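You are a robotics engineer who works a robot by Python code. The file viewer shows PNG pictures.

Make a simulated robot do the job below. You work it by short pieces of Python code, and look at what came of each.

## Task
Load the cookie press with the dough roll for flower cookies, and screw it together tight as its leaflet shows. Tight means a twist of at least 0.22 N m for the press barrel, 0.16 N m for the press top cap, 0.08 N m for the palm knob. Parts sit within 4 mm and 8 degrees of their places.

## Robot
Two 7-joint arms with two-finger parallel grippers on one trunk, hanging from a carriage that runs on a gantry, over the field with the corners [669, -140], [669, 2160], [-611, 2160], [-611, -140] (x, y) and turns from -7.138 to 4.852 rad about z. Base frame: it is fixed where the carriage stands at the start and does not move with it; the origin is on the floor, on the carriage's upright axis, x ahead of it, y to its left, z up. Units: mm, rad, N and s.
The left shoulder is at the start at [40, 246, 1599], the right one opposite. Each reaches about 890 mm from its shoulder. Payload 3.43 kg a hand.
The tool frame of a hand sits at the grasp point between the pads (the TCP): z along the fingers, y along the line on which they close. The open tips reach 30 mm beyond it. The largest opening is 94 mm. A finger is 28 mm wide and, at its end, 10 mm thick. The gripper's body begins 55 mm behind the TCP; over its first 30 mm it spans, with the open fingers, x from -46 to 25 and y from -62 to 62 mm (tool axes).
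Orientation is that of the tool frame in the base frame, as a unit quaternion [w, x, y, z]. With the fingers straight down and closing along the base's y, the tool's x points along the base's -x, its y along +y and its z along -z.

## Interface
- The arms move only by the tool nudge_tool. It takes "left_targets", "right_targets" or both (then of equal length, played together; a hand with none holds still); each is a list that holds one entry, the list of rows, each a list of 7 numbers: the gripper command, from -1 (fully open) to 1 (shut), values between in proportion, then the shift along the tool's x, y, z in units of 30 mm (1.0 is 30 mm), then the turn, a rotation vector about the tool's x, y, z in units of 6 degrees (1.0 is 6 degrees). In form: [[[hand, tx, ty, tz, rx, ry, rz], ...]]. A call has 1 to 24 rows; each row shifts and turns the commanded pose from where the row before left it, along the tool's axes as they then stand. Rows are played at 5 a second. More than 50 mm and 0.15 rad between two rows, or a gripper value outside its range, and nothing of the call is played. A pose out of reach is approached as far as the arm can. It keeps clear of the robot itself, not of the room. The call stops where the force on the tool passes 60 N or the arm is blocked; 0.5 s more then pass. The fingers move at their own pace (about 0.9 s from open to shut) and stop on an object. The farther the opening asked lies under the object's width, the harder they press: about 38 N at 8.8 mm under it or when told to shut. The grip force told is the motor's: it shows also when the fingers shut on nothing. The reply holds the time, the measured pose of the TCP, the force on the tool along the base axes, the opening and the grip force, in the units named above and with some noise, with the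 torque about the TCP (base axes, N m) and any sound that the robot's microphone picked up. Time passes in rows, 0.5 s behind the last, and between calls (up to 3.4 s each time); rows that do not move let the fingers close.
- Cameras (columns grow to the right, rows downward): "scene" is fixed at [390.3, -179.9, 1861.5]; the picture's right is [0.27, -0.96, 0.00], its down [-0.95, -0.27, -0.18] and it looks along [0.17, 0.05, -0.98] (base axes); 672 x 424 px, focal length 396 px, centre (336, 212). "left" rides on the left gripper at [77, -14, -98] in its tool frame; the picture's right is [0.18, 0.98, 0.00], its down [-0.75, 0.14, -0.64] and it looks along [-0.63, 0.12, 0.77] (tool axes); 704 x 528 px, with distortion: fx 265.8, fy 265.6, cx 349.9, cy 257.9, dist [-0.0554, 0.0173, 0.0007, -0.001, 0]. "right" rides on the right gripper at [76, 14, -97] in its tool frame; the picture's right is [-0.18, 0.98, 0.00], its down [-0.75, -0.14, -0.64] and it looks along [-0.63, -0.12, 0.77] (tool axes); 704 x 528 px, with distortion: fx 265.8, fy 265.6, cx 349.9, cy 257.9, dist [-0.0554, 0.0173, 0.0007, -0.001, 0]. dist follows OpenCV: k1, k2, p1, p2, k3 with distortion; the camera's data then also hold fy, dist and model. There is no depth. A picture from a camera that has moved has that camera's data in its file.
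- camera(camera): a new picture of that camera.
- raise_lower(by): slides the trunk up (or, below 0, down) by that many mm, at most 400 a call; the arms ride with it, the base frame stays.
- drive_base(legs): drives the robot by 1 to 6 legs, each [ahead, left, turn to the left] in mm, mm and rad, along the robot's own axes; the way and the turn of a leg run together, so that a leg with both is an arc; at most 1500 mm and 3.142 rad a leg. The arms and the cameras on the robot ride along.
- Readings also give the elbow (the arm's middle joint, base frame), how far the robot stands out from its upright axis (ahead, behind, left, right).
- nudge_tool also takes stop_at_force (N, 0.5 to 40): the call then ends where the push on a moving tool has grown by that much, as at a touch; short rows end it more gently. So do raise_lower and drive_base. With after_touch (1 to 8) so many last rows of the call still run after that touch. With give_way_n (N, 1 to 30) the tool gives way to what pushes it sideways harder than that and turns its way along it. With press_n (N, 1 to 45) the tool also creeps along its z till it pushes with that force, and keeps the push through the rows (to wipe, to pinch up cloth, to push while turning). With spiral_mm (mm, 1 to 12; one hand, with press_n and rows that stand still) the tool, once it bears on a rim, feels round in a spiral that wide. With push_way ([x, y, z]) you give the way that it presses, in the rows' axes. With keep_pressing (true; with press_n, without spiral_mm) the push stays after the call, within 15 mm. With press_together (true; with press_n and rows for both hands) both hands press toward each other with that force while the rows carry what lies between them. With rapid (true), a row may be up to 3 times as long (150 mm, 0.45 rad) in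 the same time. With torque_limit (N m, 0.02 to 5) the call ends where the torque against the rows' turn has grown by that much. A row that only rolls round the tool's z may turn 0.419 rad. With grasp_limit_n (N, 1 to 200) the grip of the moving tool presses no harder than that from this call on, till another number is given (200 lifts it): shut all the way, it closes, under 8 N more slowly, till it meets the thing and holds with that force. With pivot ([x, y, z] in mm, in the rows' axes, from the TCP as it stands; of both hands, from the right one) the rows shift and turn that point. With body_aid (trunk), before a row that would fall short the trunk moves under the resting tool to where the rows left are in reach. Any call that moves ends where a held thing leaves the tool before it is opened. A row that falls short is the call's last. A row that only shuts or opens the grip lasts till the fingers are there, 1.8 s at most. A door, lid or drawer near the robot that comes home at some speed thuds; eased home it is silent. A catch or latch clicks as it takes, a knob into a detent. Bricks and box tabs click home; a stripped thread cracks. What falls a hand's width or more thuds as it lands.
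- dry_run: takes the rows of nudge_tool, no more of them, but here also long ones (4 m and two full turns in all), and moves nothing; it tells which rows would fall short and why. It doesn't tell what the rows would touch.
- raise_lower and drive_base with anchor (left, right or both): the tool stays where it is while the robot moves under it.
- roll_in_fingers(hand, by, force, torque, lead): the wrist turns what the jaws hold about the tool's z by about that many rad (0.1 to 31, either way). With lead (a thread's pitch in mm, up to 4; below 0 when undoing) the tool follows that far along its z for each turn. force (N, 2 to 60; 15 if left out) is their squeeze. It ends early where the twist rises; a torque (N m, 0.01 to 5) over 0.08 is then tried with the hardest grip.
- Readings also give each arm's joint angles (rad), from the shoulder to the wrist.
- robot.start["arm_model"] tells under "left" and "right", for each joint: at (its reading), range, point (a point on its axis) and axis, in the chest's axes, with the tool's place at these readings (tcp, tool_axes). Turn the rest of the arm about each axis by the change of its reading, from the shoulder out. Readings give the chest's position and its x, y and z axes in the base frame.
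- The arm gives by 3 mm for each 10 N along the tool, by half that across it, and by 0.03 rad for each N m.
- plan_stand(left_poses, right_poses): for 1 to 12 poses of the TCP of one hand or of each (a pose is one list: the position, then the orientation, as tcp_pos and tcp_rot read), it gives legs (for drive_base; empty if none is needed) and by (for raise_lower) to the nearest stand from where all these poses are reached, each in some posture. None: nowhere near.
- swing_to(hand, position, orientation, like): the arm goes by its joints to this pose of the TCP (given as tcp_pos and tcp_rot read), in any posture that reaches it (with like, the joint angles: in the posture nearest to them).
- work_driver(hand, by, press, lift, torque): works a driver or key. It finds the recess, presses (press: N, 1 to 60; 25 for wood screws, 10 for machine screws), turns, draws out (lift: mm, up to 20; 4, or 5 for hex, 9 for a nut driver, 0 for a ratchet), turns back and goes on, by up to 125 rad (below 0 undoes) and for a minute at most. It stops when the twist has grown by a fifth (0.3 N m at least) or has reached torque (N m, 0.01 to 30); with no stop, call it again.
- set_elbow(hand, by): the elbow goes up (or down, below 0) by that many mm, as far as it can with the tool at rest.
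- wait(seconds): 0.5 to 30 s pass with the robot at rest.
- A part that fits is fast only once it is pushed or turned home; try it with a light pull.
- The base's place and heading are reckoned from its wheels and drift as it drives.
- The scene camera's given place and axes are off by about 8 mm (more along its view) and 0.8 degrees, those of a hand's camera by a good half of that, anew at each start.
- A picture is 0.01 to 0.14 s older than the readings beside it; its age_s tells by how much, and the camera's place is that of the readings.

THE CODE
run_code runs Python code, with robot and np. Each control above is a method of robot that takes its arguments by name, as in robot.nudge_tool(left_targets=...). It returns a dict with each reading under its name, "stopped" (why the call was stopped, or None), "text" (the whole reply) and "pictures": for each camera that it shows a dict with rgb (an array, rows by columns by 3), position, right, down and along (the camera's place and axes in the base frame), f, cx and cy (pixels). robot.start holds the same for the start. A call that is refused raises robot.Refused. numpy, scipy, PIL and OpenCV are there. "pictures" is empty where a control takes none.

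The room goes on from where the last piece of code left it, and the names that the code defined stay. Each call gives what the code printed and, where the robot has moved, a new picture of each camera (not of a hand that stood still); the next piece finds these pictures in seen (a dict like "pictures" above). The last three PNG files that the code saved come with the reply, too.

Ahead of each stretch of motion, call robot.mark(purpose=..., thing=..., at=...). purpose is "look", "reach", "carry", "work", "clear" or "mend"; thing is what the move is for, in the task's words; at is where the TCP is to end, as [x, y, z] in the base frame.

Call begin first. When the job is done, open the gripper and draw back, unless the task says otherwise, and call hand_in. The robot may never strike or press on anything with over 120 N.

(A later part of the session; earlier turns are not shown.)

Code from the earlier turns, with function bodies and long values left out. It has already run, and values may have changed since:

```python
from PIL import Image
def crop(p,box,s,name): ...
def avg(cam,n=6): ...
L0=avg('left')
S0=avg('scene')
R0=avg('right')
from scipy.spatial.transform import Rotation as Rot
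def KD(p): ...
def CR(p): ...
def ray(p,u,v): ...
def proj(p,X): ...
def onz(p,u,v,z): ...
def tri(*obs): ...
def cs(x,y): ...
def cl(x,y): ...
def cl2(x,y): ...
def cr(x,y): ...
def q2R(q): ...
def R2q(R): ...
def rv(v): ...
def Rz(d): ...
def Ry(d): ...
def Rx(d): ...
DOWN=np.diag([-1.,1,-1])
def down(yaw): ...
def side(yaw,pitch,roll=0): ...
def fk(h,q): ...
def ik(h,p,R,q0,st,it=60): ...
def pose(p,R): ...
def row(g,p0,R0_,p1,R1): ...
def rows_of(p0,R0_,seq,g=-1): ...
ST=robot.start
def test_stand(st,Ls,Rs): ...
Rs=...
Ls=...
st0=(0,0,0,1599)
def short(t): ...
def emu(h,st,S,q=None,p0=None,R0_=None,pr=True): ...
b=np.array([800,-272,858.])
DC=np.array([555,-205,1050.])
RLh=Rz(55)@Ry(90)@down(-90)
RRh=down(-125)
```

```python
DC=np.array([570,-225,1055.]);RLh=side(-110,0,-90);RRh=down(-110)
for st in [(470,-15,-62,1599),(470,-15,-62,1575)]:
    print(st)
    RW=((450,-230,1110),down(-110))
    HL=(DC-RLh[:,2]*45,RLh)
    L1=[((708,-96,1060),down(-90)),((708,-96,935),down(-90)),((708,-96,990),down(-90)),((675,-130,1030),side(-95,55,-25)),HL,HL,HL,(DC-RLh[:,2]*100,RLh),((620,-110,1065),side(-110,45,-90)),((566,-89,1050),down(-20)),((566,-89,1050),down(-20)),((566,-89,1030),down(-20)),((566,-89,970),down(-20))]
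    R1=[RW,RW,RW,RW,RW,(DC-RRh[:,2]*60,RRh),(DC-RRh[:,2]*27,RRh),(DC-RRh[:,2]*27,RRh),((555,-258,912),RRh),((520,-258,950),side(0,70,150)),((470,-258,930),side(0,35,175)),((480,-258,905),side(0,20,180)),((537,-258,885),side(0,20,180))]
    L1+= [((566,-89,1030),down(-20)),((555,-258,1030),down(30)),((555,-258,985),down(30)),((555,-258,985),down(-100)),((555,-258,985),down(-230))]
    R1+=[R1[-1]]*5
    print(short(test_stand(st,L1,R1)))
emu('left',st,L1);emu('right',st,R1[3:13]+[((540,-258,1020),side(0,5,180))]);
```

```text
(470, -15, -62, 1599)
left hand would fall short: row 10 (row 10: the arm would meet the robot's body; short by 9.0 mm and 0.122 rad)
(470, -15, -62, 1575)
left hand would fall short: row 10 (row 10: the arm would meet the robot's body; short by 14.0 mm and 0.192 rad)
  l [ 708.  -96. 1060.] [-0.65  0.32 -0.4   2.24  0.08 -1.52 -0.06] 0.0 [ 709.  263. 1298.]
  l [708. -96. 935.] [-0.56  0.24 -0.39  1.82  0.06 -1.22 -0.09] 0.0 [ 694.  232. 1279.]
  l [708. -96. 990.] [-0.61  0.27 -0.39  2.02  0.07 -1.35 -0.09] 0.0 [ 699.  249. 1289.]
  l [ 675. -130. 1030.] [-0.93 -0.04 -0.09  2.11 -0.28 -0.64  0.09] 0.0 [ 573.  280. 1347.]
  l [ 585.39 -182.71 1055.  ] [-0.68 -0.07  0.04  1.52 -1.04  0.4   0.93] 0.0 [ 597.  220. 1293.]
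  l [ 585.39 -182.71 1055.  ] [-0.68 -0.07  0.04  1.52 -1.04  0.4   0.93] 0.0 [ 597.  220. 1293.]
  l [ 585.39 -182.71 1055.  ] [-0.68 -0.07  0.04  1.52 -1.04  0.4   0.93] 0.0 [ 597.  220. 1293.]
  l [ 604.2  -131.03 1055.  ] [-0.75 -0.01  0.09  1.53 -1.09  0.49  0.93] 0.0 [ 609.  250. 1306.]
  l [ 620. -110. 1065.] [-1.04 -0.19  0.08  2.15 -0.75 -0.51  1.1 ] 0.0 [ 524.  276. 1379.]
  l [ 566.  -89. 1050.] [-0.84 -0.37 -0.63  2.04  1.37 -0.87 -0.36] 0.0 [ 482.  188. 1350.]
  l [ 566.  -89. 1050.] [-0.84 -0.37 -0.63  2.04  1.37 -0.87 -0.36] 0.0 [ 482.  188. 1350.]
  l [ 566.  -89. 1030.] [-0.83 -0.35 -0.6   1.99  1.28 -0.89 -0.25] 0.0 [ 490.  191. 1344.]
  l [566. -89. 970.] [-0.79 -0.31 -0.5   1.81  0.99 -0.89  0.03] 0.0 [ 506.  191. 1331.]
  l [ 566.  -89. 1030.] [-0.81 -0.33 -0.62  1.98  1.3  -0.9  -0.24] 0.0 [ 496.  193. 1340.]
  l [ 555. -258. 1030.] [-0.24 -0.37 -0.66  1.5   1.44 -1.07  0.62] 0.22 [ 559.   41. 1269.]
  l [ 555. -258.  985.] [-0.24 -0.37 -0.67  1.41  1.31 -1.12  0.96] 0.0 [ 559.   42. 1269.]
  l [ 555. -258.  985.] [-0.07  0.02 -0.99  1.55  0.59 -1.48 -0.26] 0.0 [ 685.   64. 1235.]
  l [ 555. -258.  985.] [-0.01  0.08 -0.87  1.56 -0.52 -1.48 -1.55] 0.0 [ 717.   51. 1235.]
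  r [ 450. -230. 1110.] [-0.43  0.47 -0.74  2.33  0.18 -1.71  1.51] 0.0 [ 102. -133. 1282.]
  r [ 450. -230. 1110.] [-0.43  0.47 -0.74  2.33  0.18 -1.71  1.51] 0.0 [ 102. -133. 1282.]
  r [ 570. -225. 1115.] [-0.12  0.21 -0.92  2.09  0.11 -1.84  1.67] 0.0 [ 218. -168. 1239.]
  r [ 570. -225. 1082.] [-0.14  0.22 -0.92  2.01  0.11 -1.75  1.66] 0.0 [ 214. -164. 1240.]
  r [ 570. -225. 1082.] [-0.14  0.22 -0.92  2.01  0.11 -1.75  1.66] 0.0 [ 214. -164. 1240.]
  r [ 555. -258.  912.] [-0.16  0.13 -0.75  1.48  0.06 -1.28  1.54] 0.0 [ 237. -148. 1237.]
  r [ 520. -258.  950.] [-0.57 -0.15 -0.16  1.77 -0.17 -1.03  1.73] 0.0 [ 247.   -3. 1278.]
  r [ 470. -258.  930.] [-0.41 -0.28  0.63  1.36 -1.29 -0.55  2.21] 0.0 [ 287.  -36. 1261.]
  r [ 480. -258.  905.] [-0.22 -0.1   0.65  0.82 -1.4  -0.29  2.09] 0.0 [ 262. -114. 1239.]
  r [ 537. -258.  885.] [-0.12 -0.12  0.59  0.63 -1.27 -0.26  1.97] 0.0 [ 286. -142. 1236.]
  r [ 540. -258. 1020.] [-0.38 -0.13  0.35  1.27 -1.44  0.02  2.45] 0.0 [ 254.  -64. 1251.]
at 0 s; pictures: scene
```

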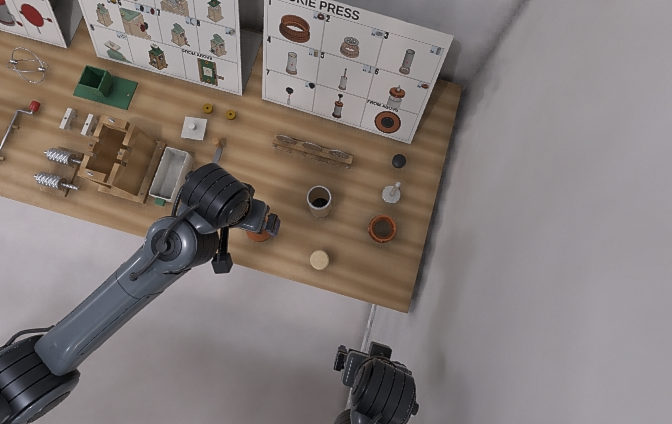

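```python
from scipy.spatial.transform import Slerp
from scipy.ndimage import gaussian_filter1d
CMD={h:(np.array(ST[h+'_tcp_pos']),q2R(ST[h+'_tcp_rot'])) for h in ('left','right')}
G={'left':-1.,'right':-1.}
LAST=ST;LOG=[]
def gv(w): return 1-2*w/94.
def meas(h,r=None):
    r=r or LAST; return np.array(r[h+'_tcp_pos'],float),q2R(r[h+'_tcp_rot'])
def dense(h,wps,v,w,sm):
    Ps=[CMD[h][0]]+[np.array(x[0],float) for x in wps];Rs_=[CMD[h][1]]+[x[1] for x in wps]
    d=[max(np.linalg.norm(Ps[i+1]-Ps[i])/v,Rot.from_matrix(Rs_[i].T@Rs_[i+1]).magnitude()/w,1e-3) for i in range(len(wps))]
    s=np.r_[0,np.cumsum(d)];u=np.linspace(0,s[-1],400)
    X=np.array([np.interp(u,s,np.array(Ps)[:,k]) for k in range(3)]).T
    Q=Slerp(s,Rot.from_matrix(Rs_))(u).as_quat()
    for i in range(1,400):
        if Q[i]@Q[i-1]<0:Q[i]*=-1
    A=np.c_[X,Q]
    if len(wps)>1 and sm>0:
        B=np.r_[2*A[0]-A[:0:-1],A,2*A[-1]-A[-2::-1]];A=gaussian_filter1d(B,min(90,sm/s[-1]*400),axis=0)[399:799]
    return A,s[-1]
def plan(left=None,right=None,gl=None,gr=None,v=36,w=.135,sm=.6,n=None):
    D={h:dense(h,x,v,w,sm) for h,x in (('left',left),('right',right)) if x}
    L=max(d[1] for d in D.values())
    n=n or (int(np.ceil(L+2)) if L>1.5 else int(np.ceil(L*2)))
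    sp=np.minimum(1,np.minimum(np.arange(1,n+1),np.arange(n,0,-1))/3);f=np.cumsum(sp)/sp.sum()*399
    kw={};end={}
    for h,g in (('left',gl),('right',gr)):
        if h not in D: continue
        A=np.array([np.interp(f,np.arange(400),D[h][0][:,k]) for k in range(7)]).T
        seq=[(a[:3],Rot.from_quat(a[3:]).as_matrix()) for a in A];g=G[h] if g is None else g
        kw[h+'_targets']=[rows_of(*CMD[h],seq,g)];end[h]=(seq[-1],g)
    return kw,end,n
def rep(r,hs=('left','right')):
    print('t',r['time'],'stopped:',r['stopped'],{k:v for k,v in r.items() if k not in ST})
    for h in hs:
        p,R=meas(h,r)
        print(h,p,'err',p-CMD[h][0],np.degrees(Rot.from_matrix(R@CMD[h][1].T).as_rotvec()),'F',r[h+'_ft_force'],'M',r[h+'_moment'],'open',r[h+'_opening'],r[h+'_grasp_force'],'\n   q',r[h+'_joint angles'],'elbow',r[h+'_elbow'])
def send(kw,end,**opt):
    global LAST
    r=robot.nudge_tool(**kw,**opt);LAST=r;LOG.append(r)
    for h,(e,g) in end.items():
        G[h]=g;CMD[h]=e if not r['stopped'] else meas(h,r)
    rep(r,list(end));return r
def go(left=None,right=None,gl=None,gr=None,v=36,w=.135,sm=.6,n=None,dry=False,**opt):
    kw,end,n=plan(left,right,gl,gr,v,w,sm,n)
    assert n<=24,n
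    t=robot.dry_run(**kw)['text']
    if dry or 'short' in t:
        print(n,t)
        if not dry: raise RuntimeError('dry run')
        return
    return send(kw,end,**opt)
def mark(purpose,thing,at): robot.mark(purpose=purpose,thing=thing,at=[float(x) for x in at])
st=(470,-15,-62,1599);Rb=Rz(st[2]);o=np.array([st[0],st[1],0.])
pl=Rb.T@(np.array([708,-80,1070])-o);pr=Rb.T@(np.array([470,-225,1110])-o)
print(pl,pr)
emu('right',st0,[(pr,down(-48))])
mark('reach','flower disc',pl)
r=go(left=[(pl,down(-28))],right=[(pr,down(-48))],gr=gv(75))
print(r['text'])
```

```text
[ 169.13  179.63 1070.  ] [ 185.42  -98.59 1110.  ]
  r [ 185.42  -98.59 1110.  ] [-0.35  0.45 -0.83  2.23  0.25 -1.67  1.51] 0.0 [ -48. -374. 1296.]
t 3.0 stopped: stopped in row 9 (right hand): the arm was blocked (forearm on something outside); the commanded pose is now the measured one {"left joints allow a turn about the tool's z of": [3.316, -3.491], "right joints allow a turn about the tool's z of": [2.443, -3.491], 'the right forearm leant on something, up to 52 N': '', 'hardest press of base, trunk or arm so far': '46 N', 'stops so far': 1, 'stopped in row 9 (right hand)': 'the arm was blocked (forearm on something outside); the commanded pose is now the measured one'}
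left [ 286.6  108.6 1102.5] err [0. 0. 0.] [0. 0. 0.] F [0.9, 0.2, -0.5] M [0.02, 0.03, 0.03] open 93.8 0.1 
   q [-0.278, 0.185, -0.525, 2.059, 0.117, -1.724, 0.15] elbow [-26.4, 292.2, 1266.8]
right [ 221.2 -167.5 1114.9] err [0. 0. 0.] [0. 0. 0.] F [0.1, -0.6, 0.3] M [-0.05, 0.01, -0.02] open 75.0 0.1 
   q [-0.553, 0.232, -0.365, 2.267, 0.101, -1.674, 0.841] elbow [-107.3, -311.9, 1302.6]
time: 3.0
left_tcp_pos: [286.6, 108.6, 1102.5]
left_tcp_rot: [0.001, 0.145, 0.989, -0.002]
left_ft_force: [0.9, 0.2, -0.5]
left_moment: [0.02, 0.03, 0.03]
left_opening: 93.8
left_grasp_force: 0.1
left_joint angles: [-0.278, 0.185, -0.525, 2.059, 0.117, -1.724, 0.15]
left_elbow: [-26.4, 292.2, 1266.8]
right_tcp_pos: [221.2, -167.5, 1114.9]
right_tcp_rot: [-0.006, 0.253, 0.967, 0.004]
right_ft_force: [0.1, -0.6, 0.3]
right_moment: [-0.05, 0.01, -0.02]
right_opening: 75.0
right_grasp_force: 0.1
right_joint angles: [-0.553, 0.232, -0.365, 2.267, 0.101, -1.674, 0.841]
right_elbow: [-107.3, -311.9, 1302.6]
left joints allow a turn about the tool's z of: [3.316, -3.491]
right joints allow a turn about the tool's z of: [2.443, -3.491]
the right forearm leant on something, up to 52 N
trunk travel left (down, up): [-752.0, 29.0]
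robot x, y, heading: [-2.6, -4.9, -0.002]
stands out: [337.0, 187.0, 363.0, 382.0]
chest position: [0.1, -1.3, 1597.8]
chest axes: [[1.0, 0.0002, 0.0], [-0.0002, 1.0, -0.0001], [0.0, 0.0001, 1.0]]
hardest press of base, trunk or arm so far: 46 N
stops so far: 1
stopped in row 9 (right hand): the arm was blocked (forearm on something outside); the commanded pose is now the measured one
at 3 s; hardest press of base, trunk or arm so far: 46 N; pictures: scene, right, left
```

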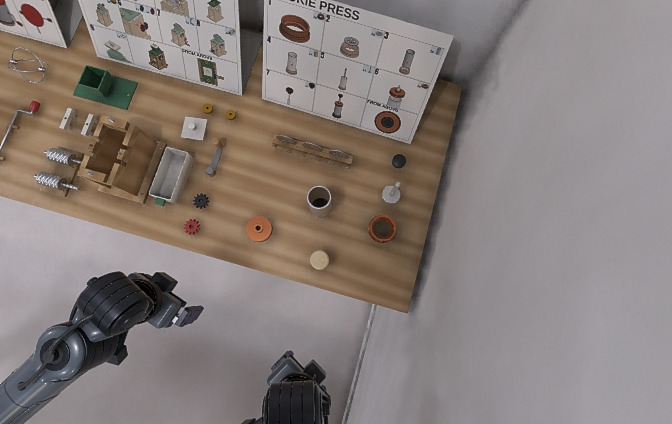

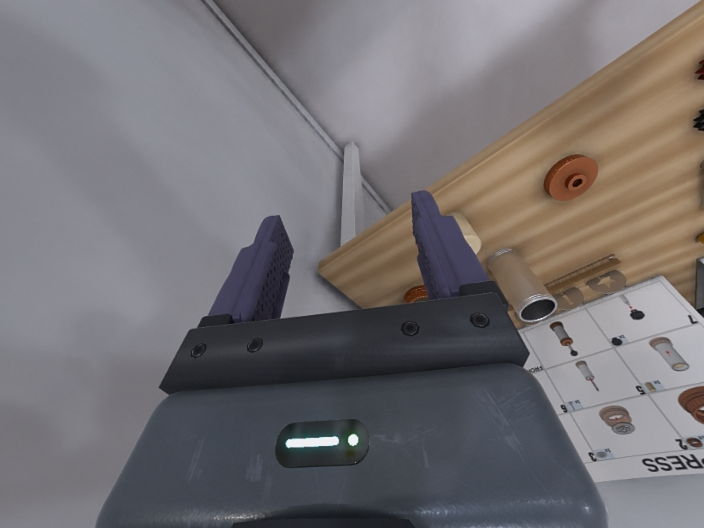

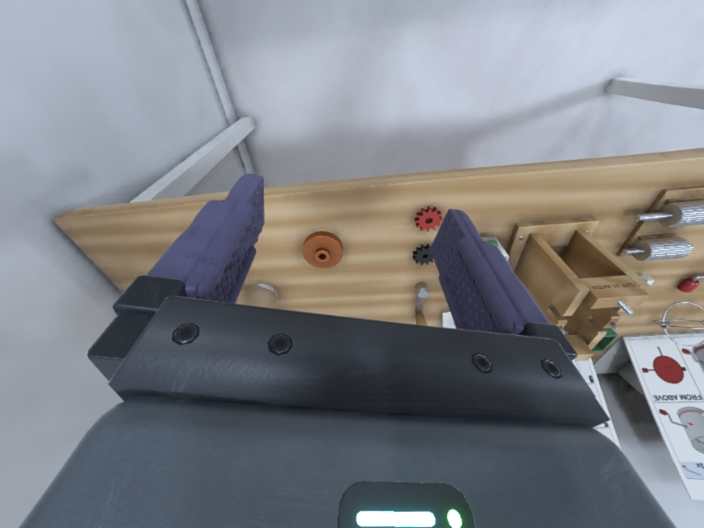

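```python
L1p=avg('left');R1p=avg('right');S1=avg('scene');V1=LAST
def leg(dx,dy,th):
    V=np.array([[np.sin(th),-(1-np.cos(th))],[1-np.cos(th),np.sin(th)]])/th
    return np.linalg.solve(V,[dx,dy]),V
th=np.radians(-62);ab,_=leg(470,-5,th);print(ab)
for f in np.linspace(.001,1,11):
    d=leg(1,1,th*f)[1]@(ab*f);Rb=Rz(-62*f);o=np.r_[d,0]
    print(round(f,1),d.round(),*[(Rb@np.array(LAST[k])+o).round() for k in ('right_elbow','right_tcp_pos','left_elbow','left_tcp_pos')],(Rb@[40,-246,0]+o).round())
crop(R1p,(470,230,704,490),5,'a.png')
Image.open('a.png').rotate(180).save('a.png')
```

```text
[425.92 249.79]
0.0 [0. 0.] [-107. -312. 1303.] [ 221. -167. 1115.] [ -26.  292. 1267.] [ 287.  109. 1102.] [  40. -246.    0.]
0.1 [44. 23.] [ -96. -276. 1303.] [ 246. -168. 1115.] [  50.  316. 1267.] [ 341.  100. 1102.] [  57. -226.    0.]
0.2 [90. 41.] [ -82. -241. 1303.] [ 270. -171. 1115.] [ 127.  332. 1267.] [ 394.   85. 1102.] [  76. -208.    0.]
0.3 [138.  53.] [ -63. -208. 1303.] [ 294. -176. 1115.] [ 206.  338. 1267.] [ 444.   64. 1102.] [  97. -193.    0.]
0.4 [187.  61.] [ -42. -177. 1303.] [ 317. -184. 1115.] [ 285.  337. 1267.] [ 492.   39. 1102.] [ 120. -179.    0.]
0.5 [236.  63.] [ -17. -149. 1303.] [ 339. -195. 1115.] [ 364.  327. 1267.] [ 538.    8. 1102.] [ 143. -169.    0.]
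0.6 [285.  59.] [  11. -124. 1303.] [ 360. -208. 1115.] [ 441.  308. 1267.] [ 579.  -27. 1102.] [ 168. -161.    0.]
0.7 [334.  51.] [  41. -102. 1303.] [ 379. -223. 1115.] [ 515.  281. 1267.] [ 617.  -67. 1102.] [ 194. -155.    0.]
0.8 [381.  37.] [  74.  -83. 1303.] [ 397. -240. 1115.] [ 587.  247. 1267.] [ 649. -111. 1102.] [ 220. -153.    0.]
0.9 [427.  19.] [ 108.  -68. 1303.] [ 412. -259. 1115.] [ 654.  205. 1267.] [ 678. -157. 1102.] [ 246. -153.    0.]
1.0 [470.  -5.] [ 144.  -57. 1303.] [ 426. -279. 1115.] [ 716.  155. 1267.] [ 700. -207. 1102.] [ 272. -156.    0.]
at 3 s; hardest press of base, trunk or arm so far: 46 N; pictures: a.png
```

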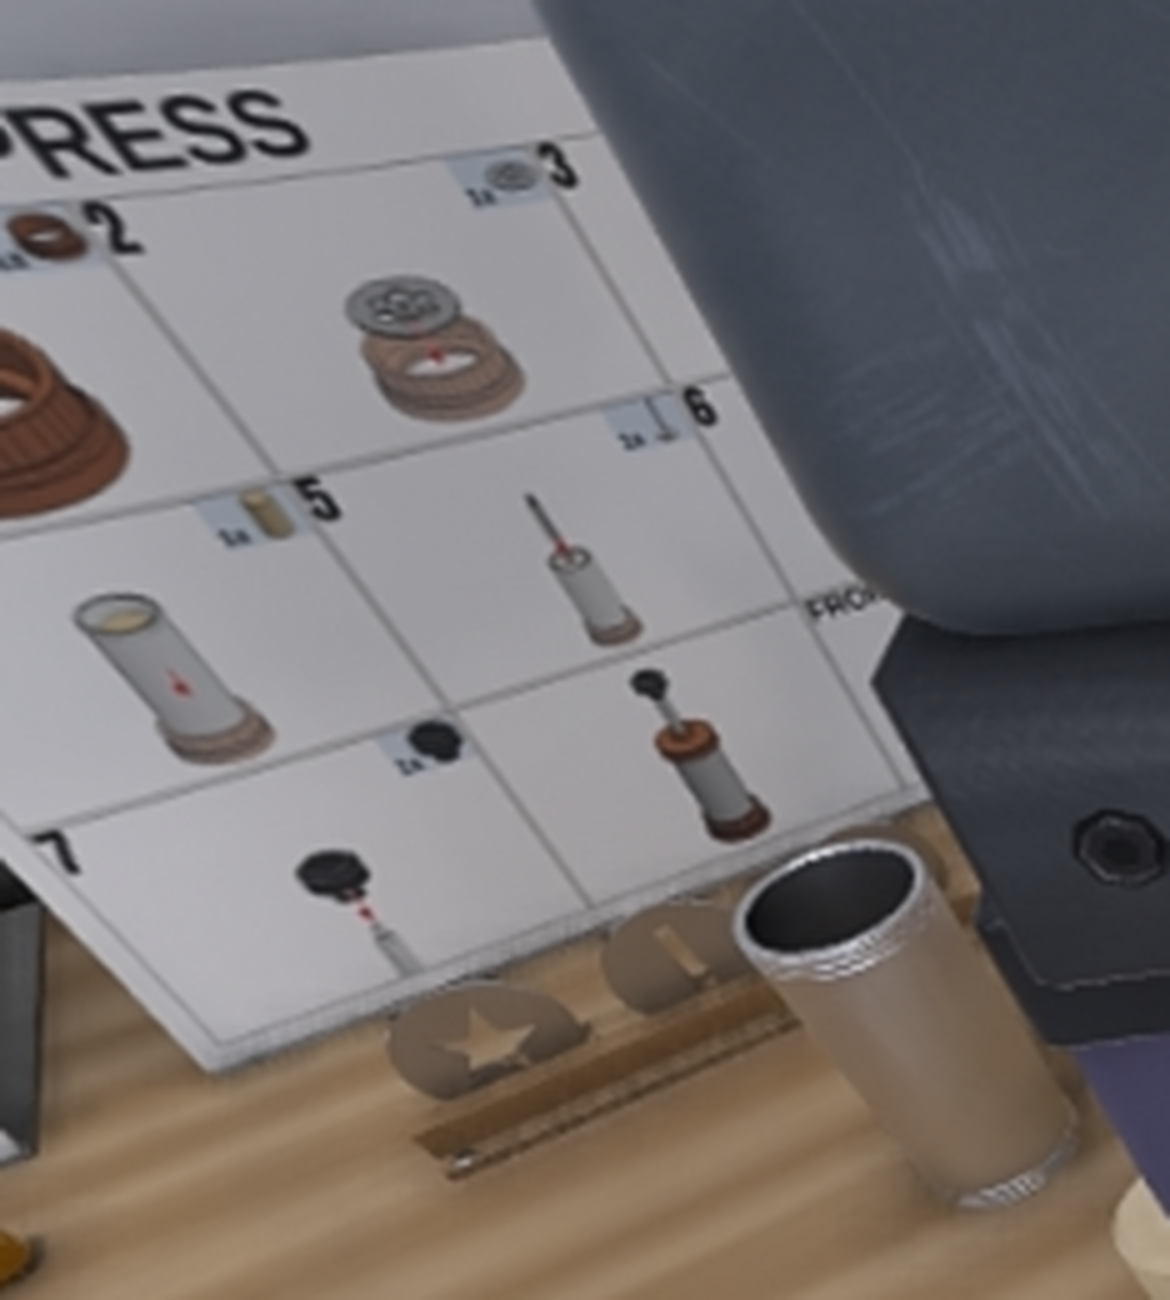

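```python
ab,_=leg(470,0,th)
mark('reach','flower disc',(700,-202,1102))
r=robot.drive_base(legs=[[float(ab[0]),float(ab[1]),float(th)]]);LAST=r;LOG.append(r)
print(r['text'])
for h in CMD: CMD[h]=meas(h)
```

```text
time: 6.2
left_tcp_pos: [698.9, -201.1, 1103.3]
left_tcp_rot: [0.0, 0.634, 0.773, -0.002]
left_ft_force: [-0.1, 0.2, 0.0]
left_moment: [-0.01, -0.01, 0.01]
left_opening: 93.8
left_grasp_force: 0.1
left_joint angles: [-0.278, 0.185, -0.525, 2.058, 0.117, -1.724, 0.15]
left_elbow: [717.2, 160.2, 1266.3]
right_tcp_pos: [425.6, -271.9, 1114.3]
right_tcp_rot: [-0.003, 0.717, 0.697, 0.007]
right_ft_force: [0.4, 0.3, 0.1]
right_moment: [0.03, 0.0, -0.03]
right_opening: 75.0
right_grasp_force: 0.1
right_joint angles: [-0.553, 0.232, -0.365, 2.265, 0.101, -1.674, 0.841]
right_elbow: [142.0, -45.7, 1300.1]
trunk travel left (down, up): [-752.0, 29.0]
robot x, y, heading: [470.2, -0.9, -1.083]
stands out: [337.0, 187.0, 362.0, 383.0]
chest position: [471.0, 1.1, 1600.6]
chest axes: [[0.4674, -0.8841, -0.0003], [0.8841, 0.4674, -0.0002], [0.0003, -0.0001, 1.0]]
hardest press of base, trunk or arm so far: 46 N
stops so far: 1
cut short: leg 1
at 6 s; hardest press of base, trunk or arm so far: 46 N; pictures: scene, right, left
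```

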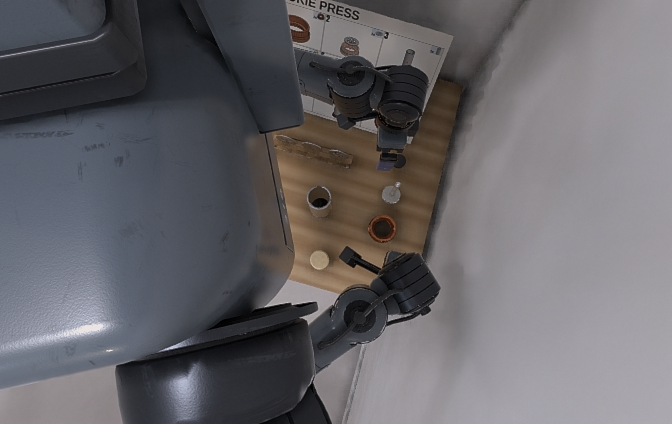

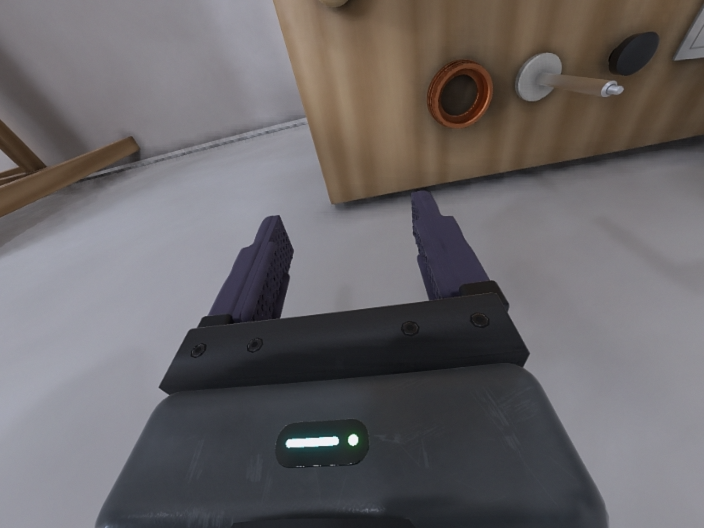

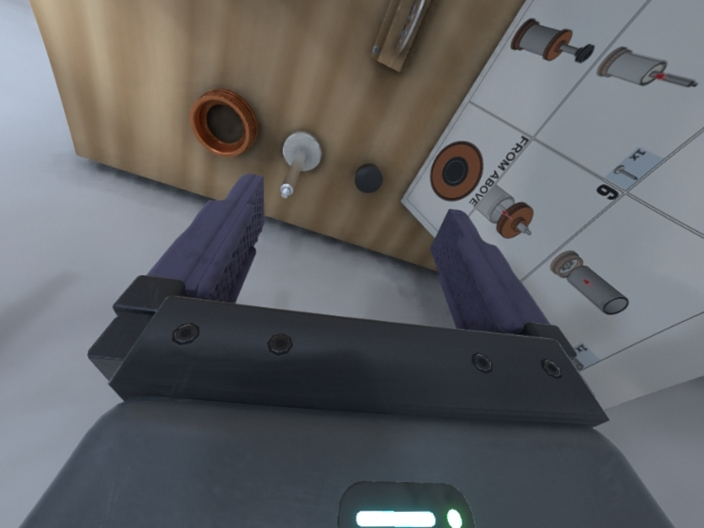

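```python
for i in range(3):
    r=robot.camera(camera='left');p=r['pictures']['left'];print(list(r.keys()),p['position'],list(p['along']))
L2p=avg('left');R2p=avg('right');S2=avg('scene');V2=LAST
crop(L2p,(180,0,450,210),5,'a.png')
crop(R2p,(410,10,680,150),5,'b.png')
crop(L2p,(420,0,704,330),4,'c.png');Image.open('c.png').rotate(100,expand=True).save('c.png')
```

```text
['stopped', 'text', 'taken', 'pictures'] [ 672.8 -128.7 1201.9] [np.float64(0.2383), np.float64(-0.5987), np.float64(-0.7647)]
['stopped', 'text', 'taken', 'pictures'] [ 672.8 -128.7 1201.9] [np.float64(0.2383), np.float64(-0.5987), np.float64(-0.7647)]
['stopped', 'text', 'taken', 'pictures'] [ 672.8 -128.7 1201.9] [np.float64(0.2383), np.float64(-0.5987), np.float64(-0.7647)]
at 6 s; hardest press of base, trunk or arm so far: 46 N; pictures: a.png, b.png, c.png
```

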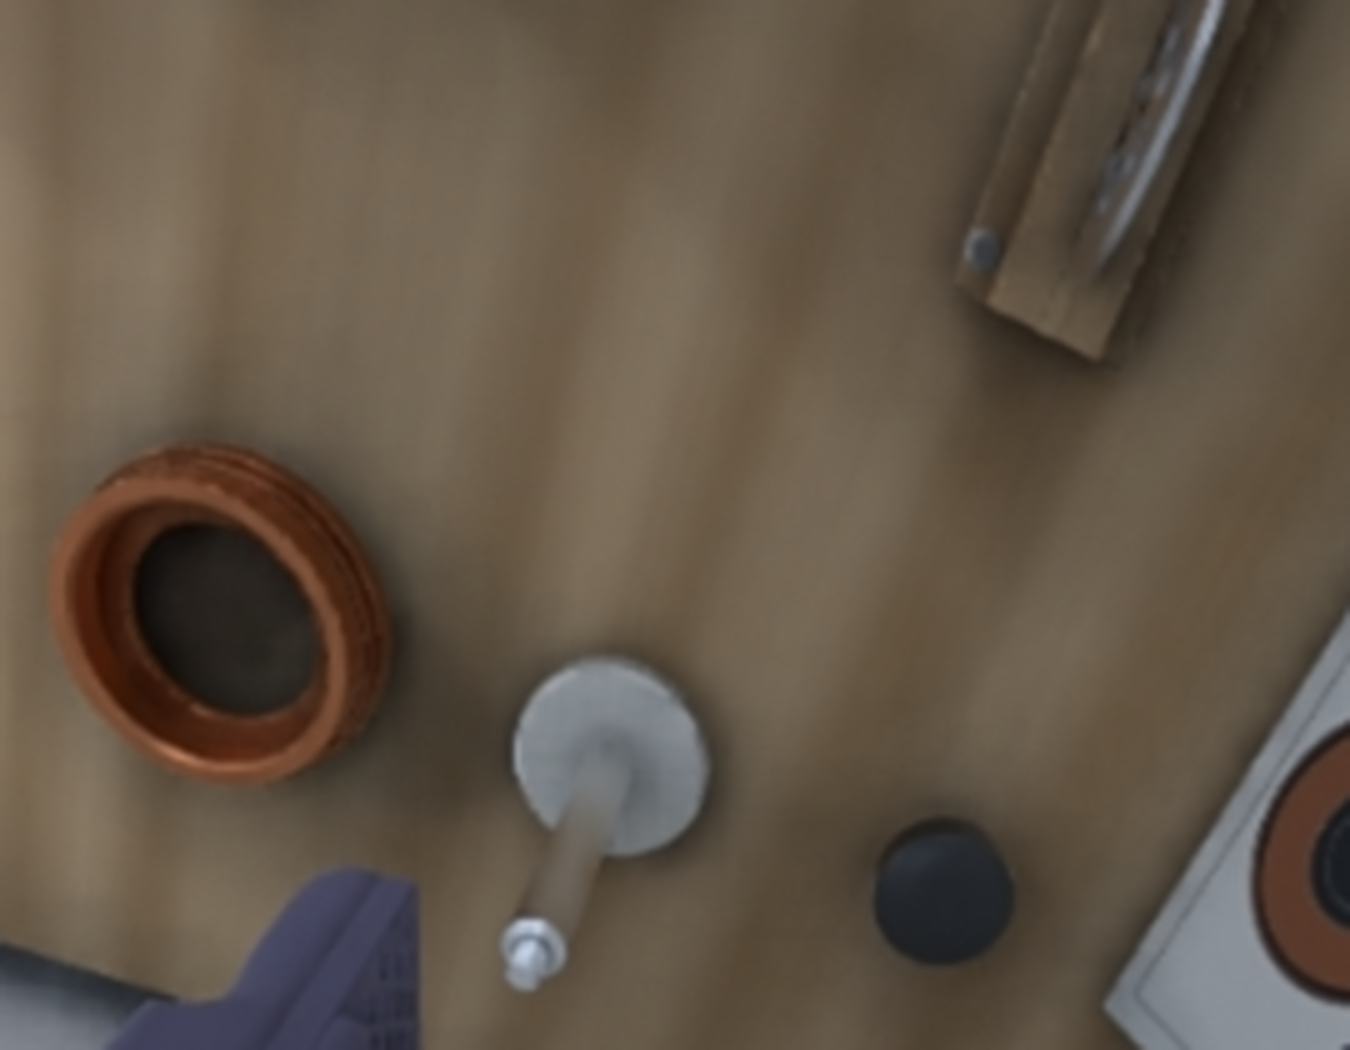

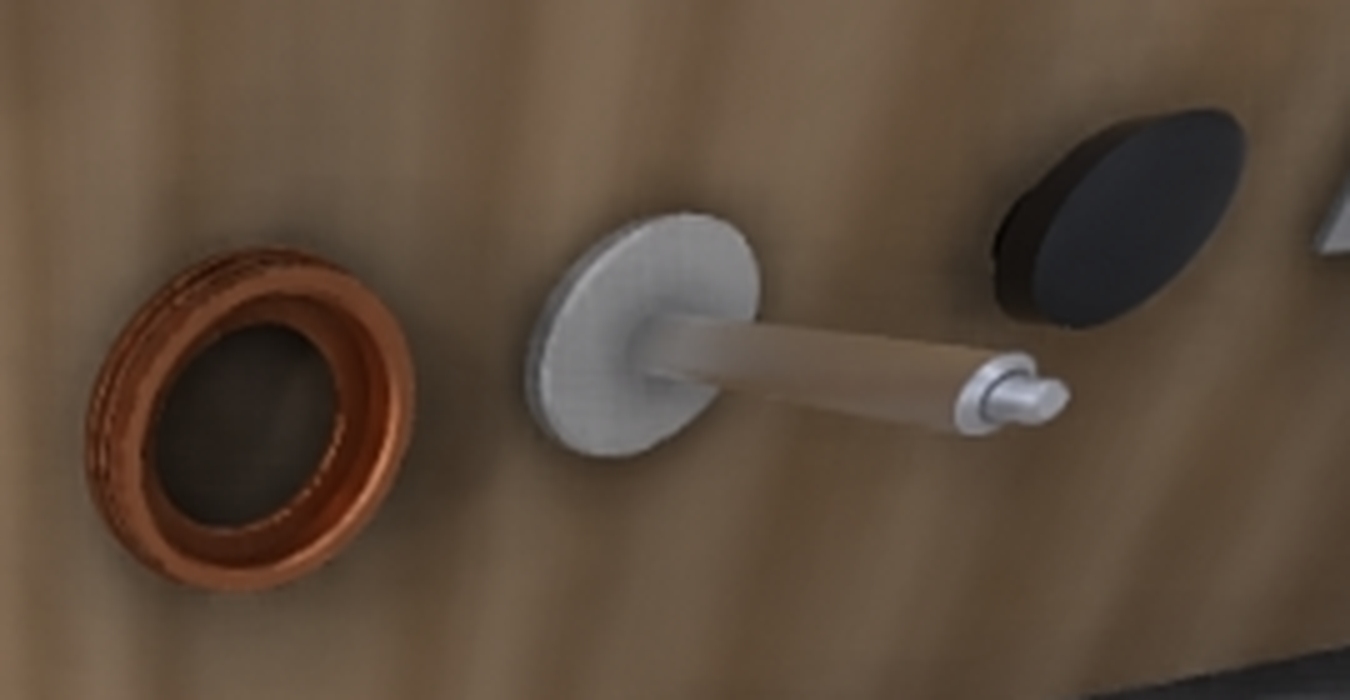

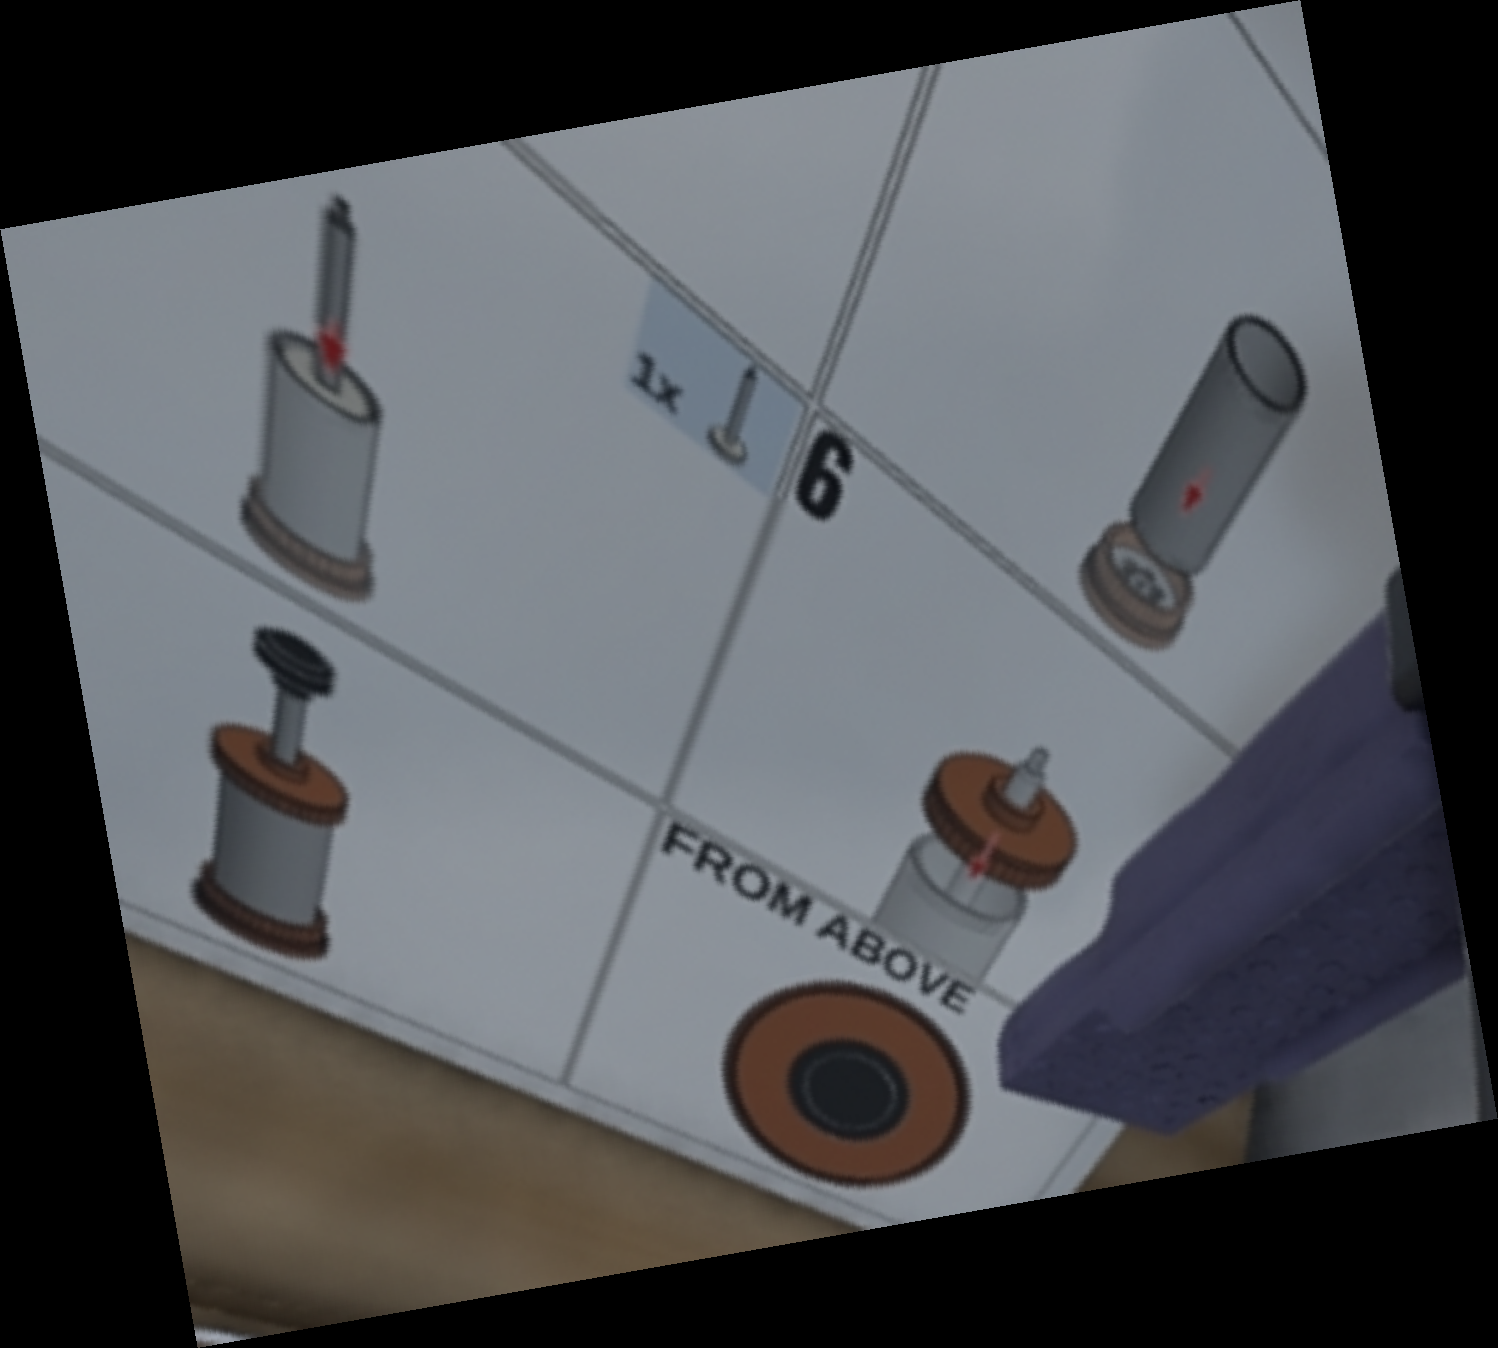

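```python
from PIL import ImageDraw
def show(p,box,s,name=None,pts=(),lines=(),gam=1.0,px=()):
    a=np.asarray(p['rgb'],float);a=255*(a/255)**gam
    im=Image.fromarray(a.clip(0,255).astype(np.uint8)).crop(box);im=im.resize((int(im.width*s),int(im.height*s)),Image.BICUBIC)
    d=ImageDraw.Draw(im);T=lambda uv:(np.atleast_2d(uv)+.5-np.array(box[:2]))*s
    cols=['red','lime','cyan','yellow','magenta','orange']
    for X in pts:
        for u,v in T(proj(p,X)): d.ellipse([u-3,v-3,u+3,v+3],outline='red')
    for i,X in enumerate(lines): d.line([tuple(x) for x in T(proj(p,X))],fill=cols[i%6],width=1)
    for i,U in enumerate(px):
        for u,v in T(U): d.ellipse([u-1.2,v-1.2,u+1.2,v+1.2],fill=cols[(i+1)%6])
    if name: im.save(name)
    return im
def tile(ims,name,nc=2):
    w=max(i.width for i in ims);h=max(i.height for i in ims);W=Image.new('RGB',(w*min(nc,len(ims)),h*((len(ims)+nc-1)//nc)))
    for k,i in enumerate(ims):W.paste(i,(k%nc*w,k//nc*h))
    W.save(name)
MOUNT={}
for h,ps,vs in (('left',(L0,L1p,L2p),(ST,V1,V2)),('right',(R0,R1p,R2p),(ST,V1,V2))):
    for p,v in zip(ps,vs):
        t,R=meas(h,v);print(h,R.T@(p['position']-t),(CR(p)@R).round(4).ravel().tolist())
    t,R=meas(h,V2);p=V2['pictures'].get(h,ps[2]);MOUNT[h]=(R.T@(p['position']-t),CR(p)@R)
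def toolcam(h,p):
    q=dict(p);q['position']=MOUNT[h][0];q['right'],q['down'],q['along']=MOUNT[h][1];return q
def pad(y): return np.array([[14,y,0],[14,y,30],[-14,y,30],[-14,y,0]])
tile([show(toolcam('left',L2p),(200,160,290,260),7,lines=[pad(-47)],gam=.6),show(toolcam('left',L2p),(410,190,500,290),7,lines=[pad(47)],gam=.6),show(toolcam('right',R0),(215,195,305,295),7,lines=[pad(-47)],gam=.6),show(toolcam('right',R0),(405,170,495,270),7,lines=[pad(47)],gam=.6)],'a.png')
```

```text
left [ 76.6 -14.4 -98.4] [0.1837, 0.983, -0.0005, -0.7538, 0.1406, -0.6419, -0.6309, 0.1183, 0.7668]
left [  76.05  -14.67 -100.34] [0.1866, 0.9824, -0.0005, -0.7522, 0.1425, -0.6435, -0.6321, 0.1204, 0.7655]
left [ 75.86 -11.73 -98.76] [0.1851, 0.9827, 0.0001, -0.7528, 0.1418, -0.6428, -0.6318, 0.1189, 0.7659]
right [ 74.2  13.  -98.1] [-0.1844, 0.9828, -0.0006, -0.7526, -0.1416, -0.6431, -0.6321, -0.1183, 0.7658]
right [ 75.06  14.1  -97.52] [-0.1822, 0.9833, -0.0004, -0.7543, -0.14, -0.6415, -0.6308, -0.1166, 0.7671]
right [ 74.22  13.79 -98.78] [-0.1826, 0.9832, 0.0003, -0.7536, -0.1396, -0.6424, -0.6316, -0.1175, 0.7664]
at 6 s; hardest press of base, trunk or arm so far: 46 N; pictures: a.png
```

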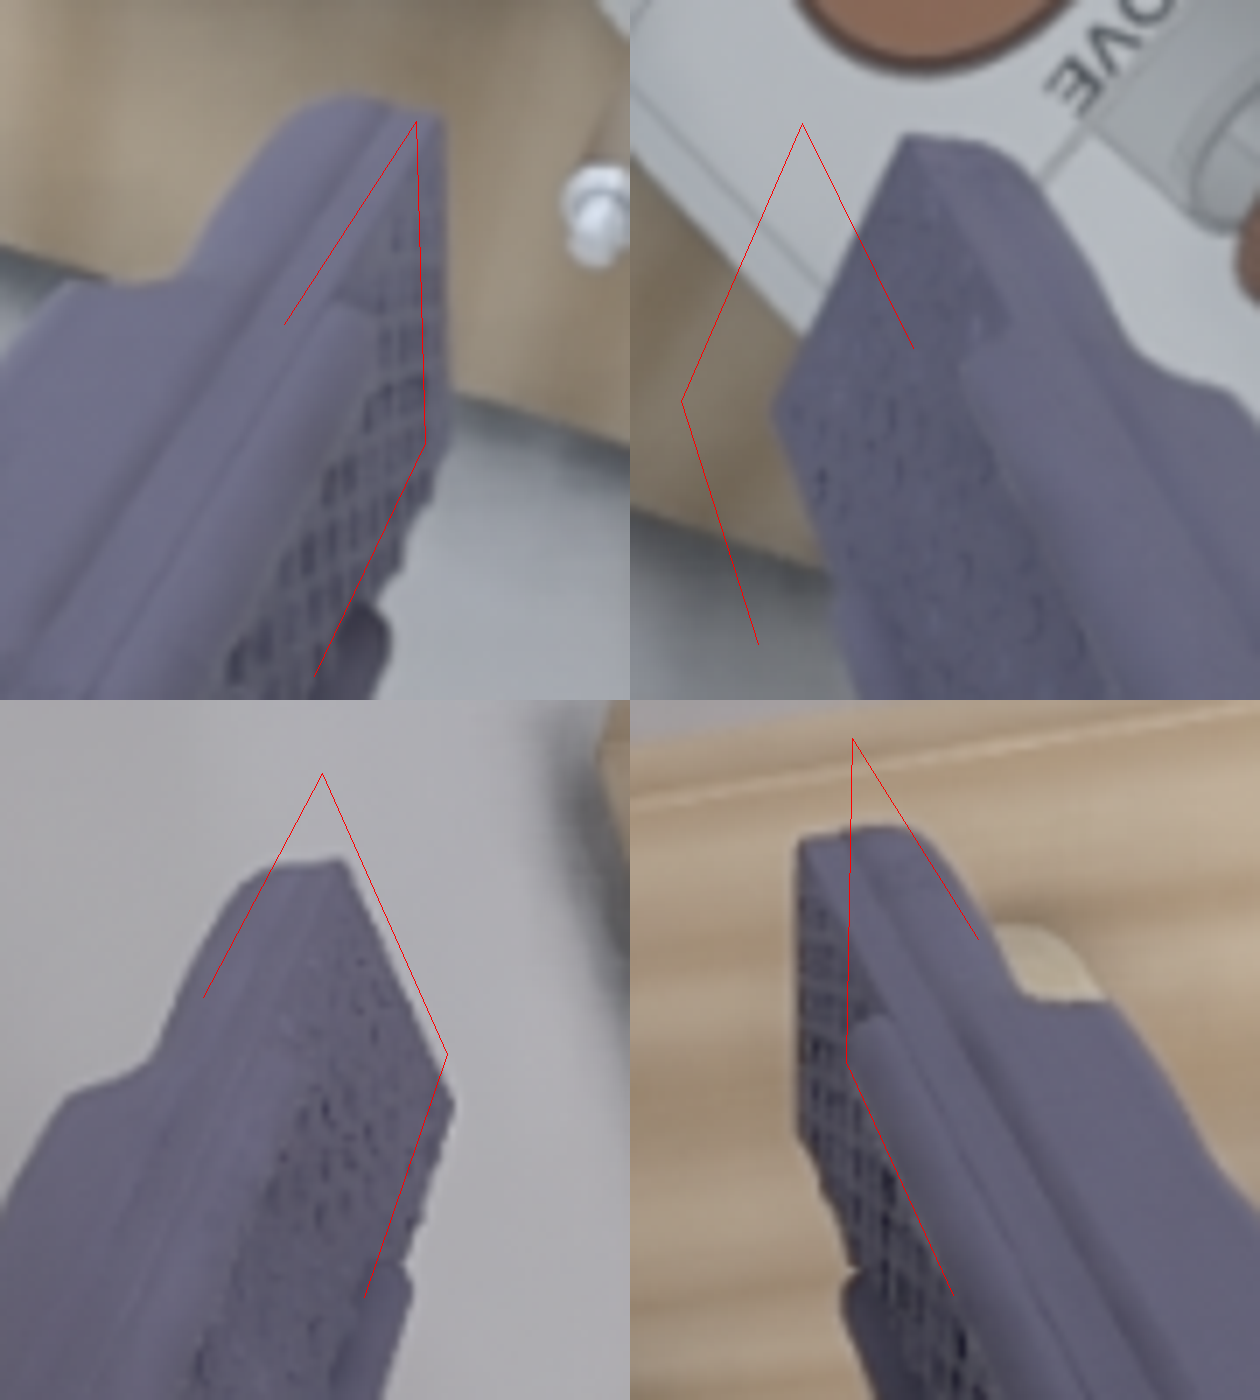

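```python
for a,b in ((L1p,R1p),(L2p,R2p)):
    print(a['position'],b['position'],CR(a)@(b['position']-a['position']),np.degrees(Rot.from_matrix(CR(a)@CR(b).T).as_rotvec()))
def grid(p,cs_,name,hw=20,s=8,gam=.6,nc=4):
    ims=[]
    for u,v in cs_:
        im=show(p,(u-hw,v-hw,u+hw+1,v+hw+1),s,gam=gam);d=ImageDraw.Draw(im);c=(hw+.5)*s
        d.line([c-6,c,c+6,c],fill='red');d.line([c,c-6,c,c+6],fill='red');d.text((3,3),str((u,v)),fill='yellow');ims.append(im)
    if name: tile(ims,name,nc)
    return ims
tile(grid(L2p,[(185,333),(279,343),(482,362),(551,368),(169,296),(557,339),(109,384),(609,423)],None)+grid(R2p,[(197,350),(254,345),(409,328),(479,320),(191,329),(496,292),(159,388),(529,352)],None),'a.png',4)
tile(grid(R2p,[(279,215),(294,250),(411,193),(413,232)],None)+grid(R0,[(264,217),(279,252),(429,190),(429,232)],None)+grid(L2p,[(263,176),(264,222),(449,209),(430,248)],None),'b.png',4)
```

```text
[ 209.4  116.8 1202.7] [ 163.6 -119.5 1213.5] [-239.79   -9.74  -21.22] [  1.06 -21.35  26.32]
[ 672.8 -128.7 1201.9] [ 440.9 -199.5 1214.2] [-241.6    -8.7   -22.28] [  0.99 -21.48  26.47]
at 6 s; hardest press of base, trunk or arm so far: 46 N; pictures: a.png, b.png
```

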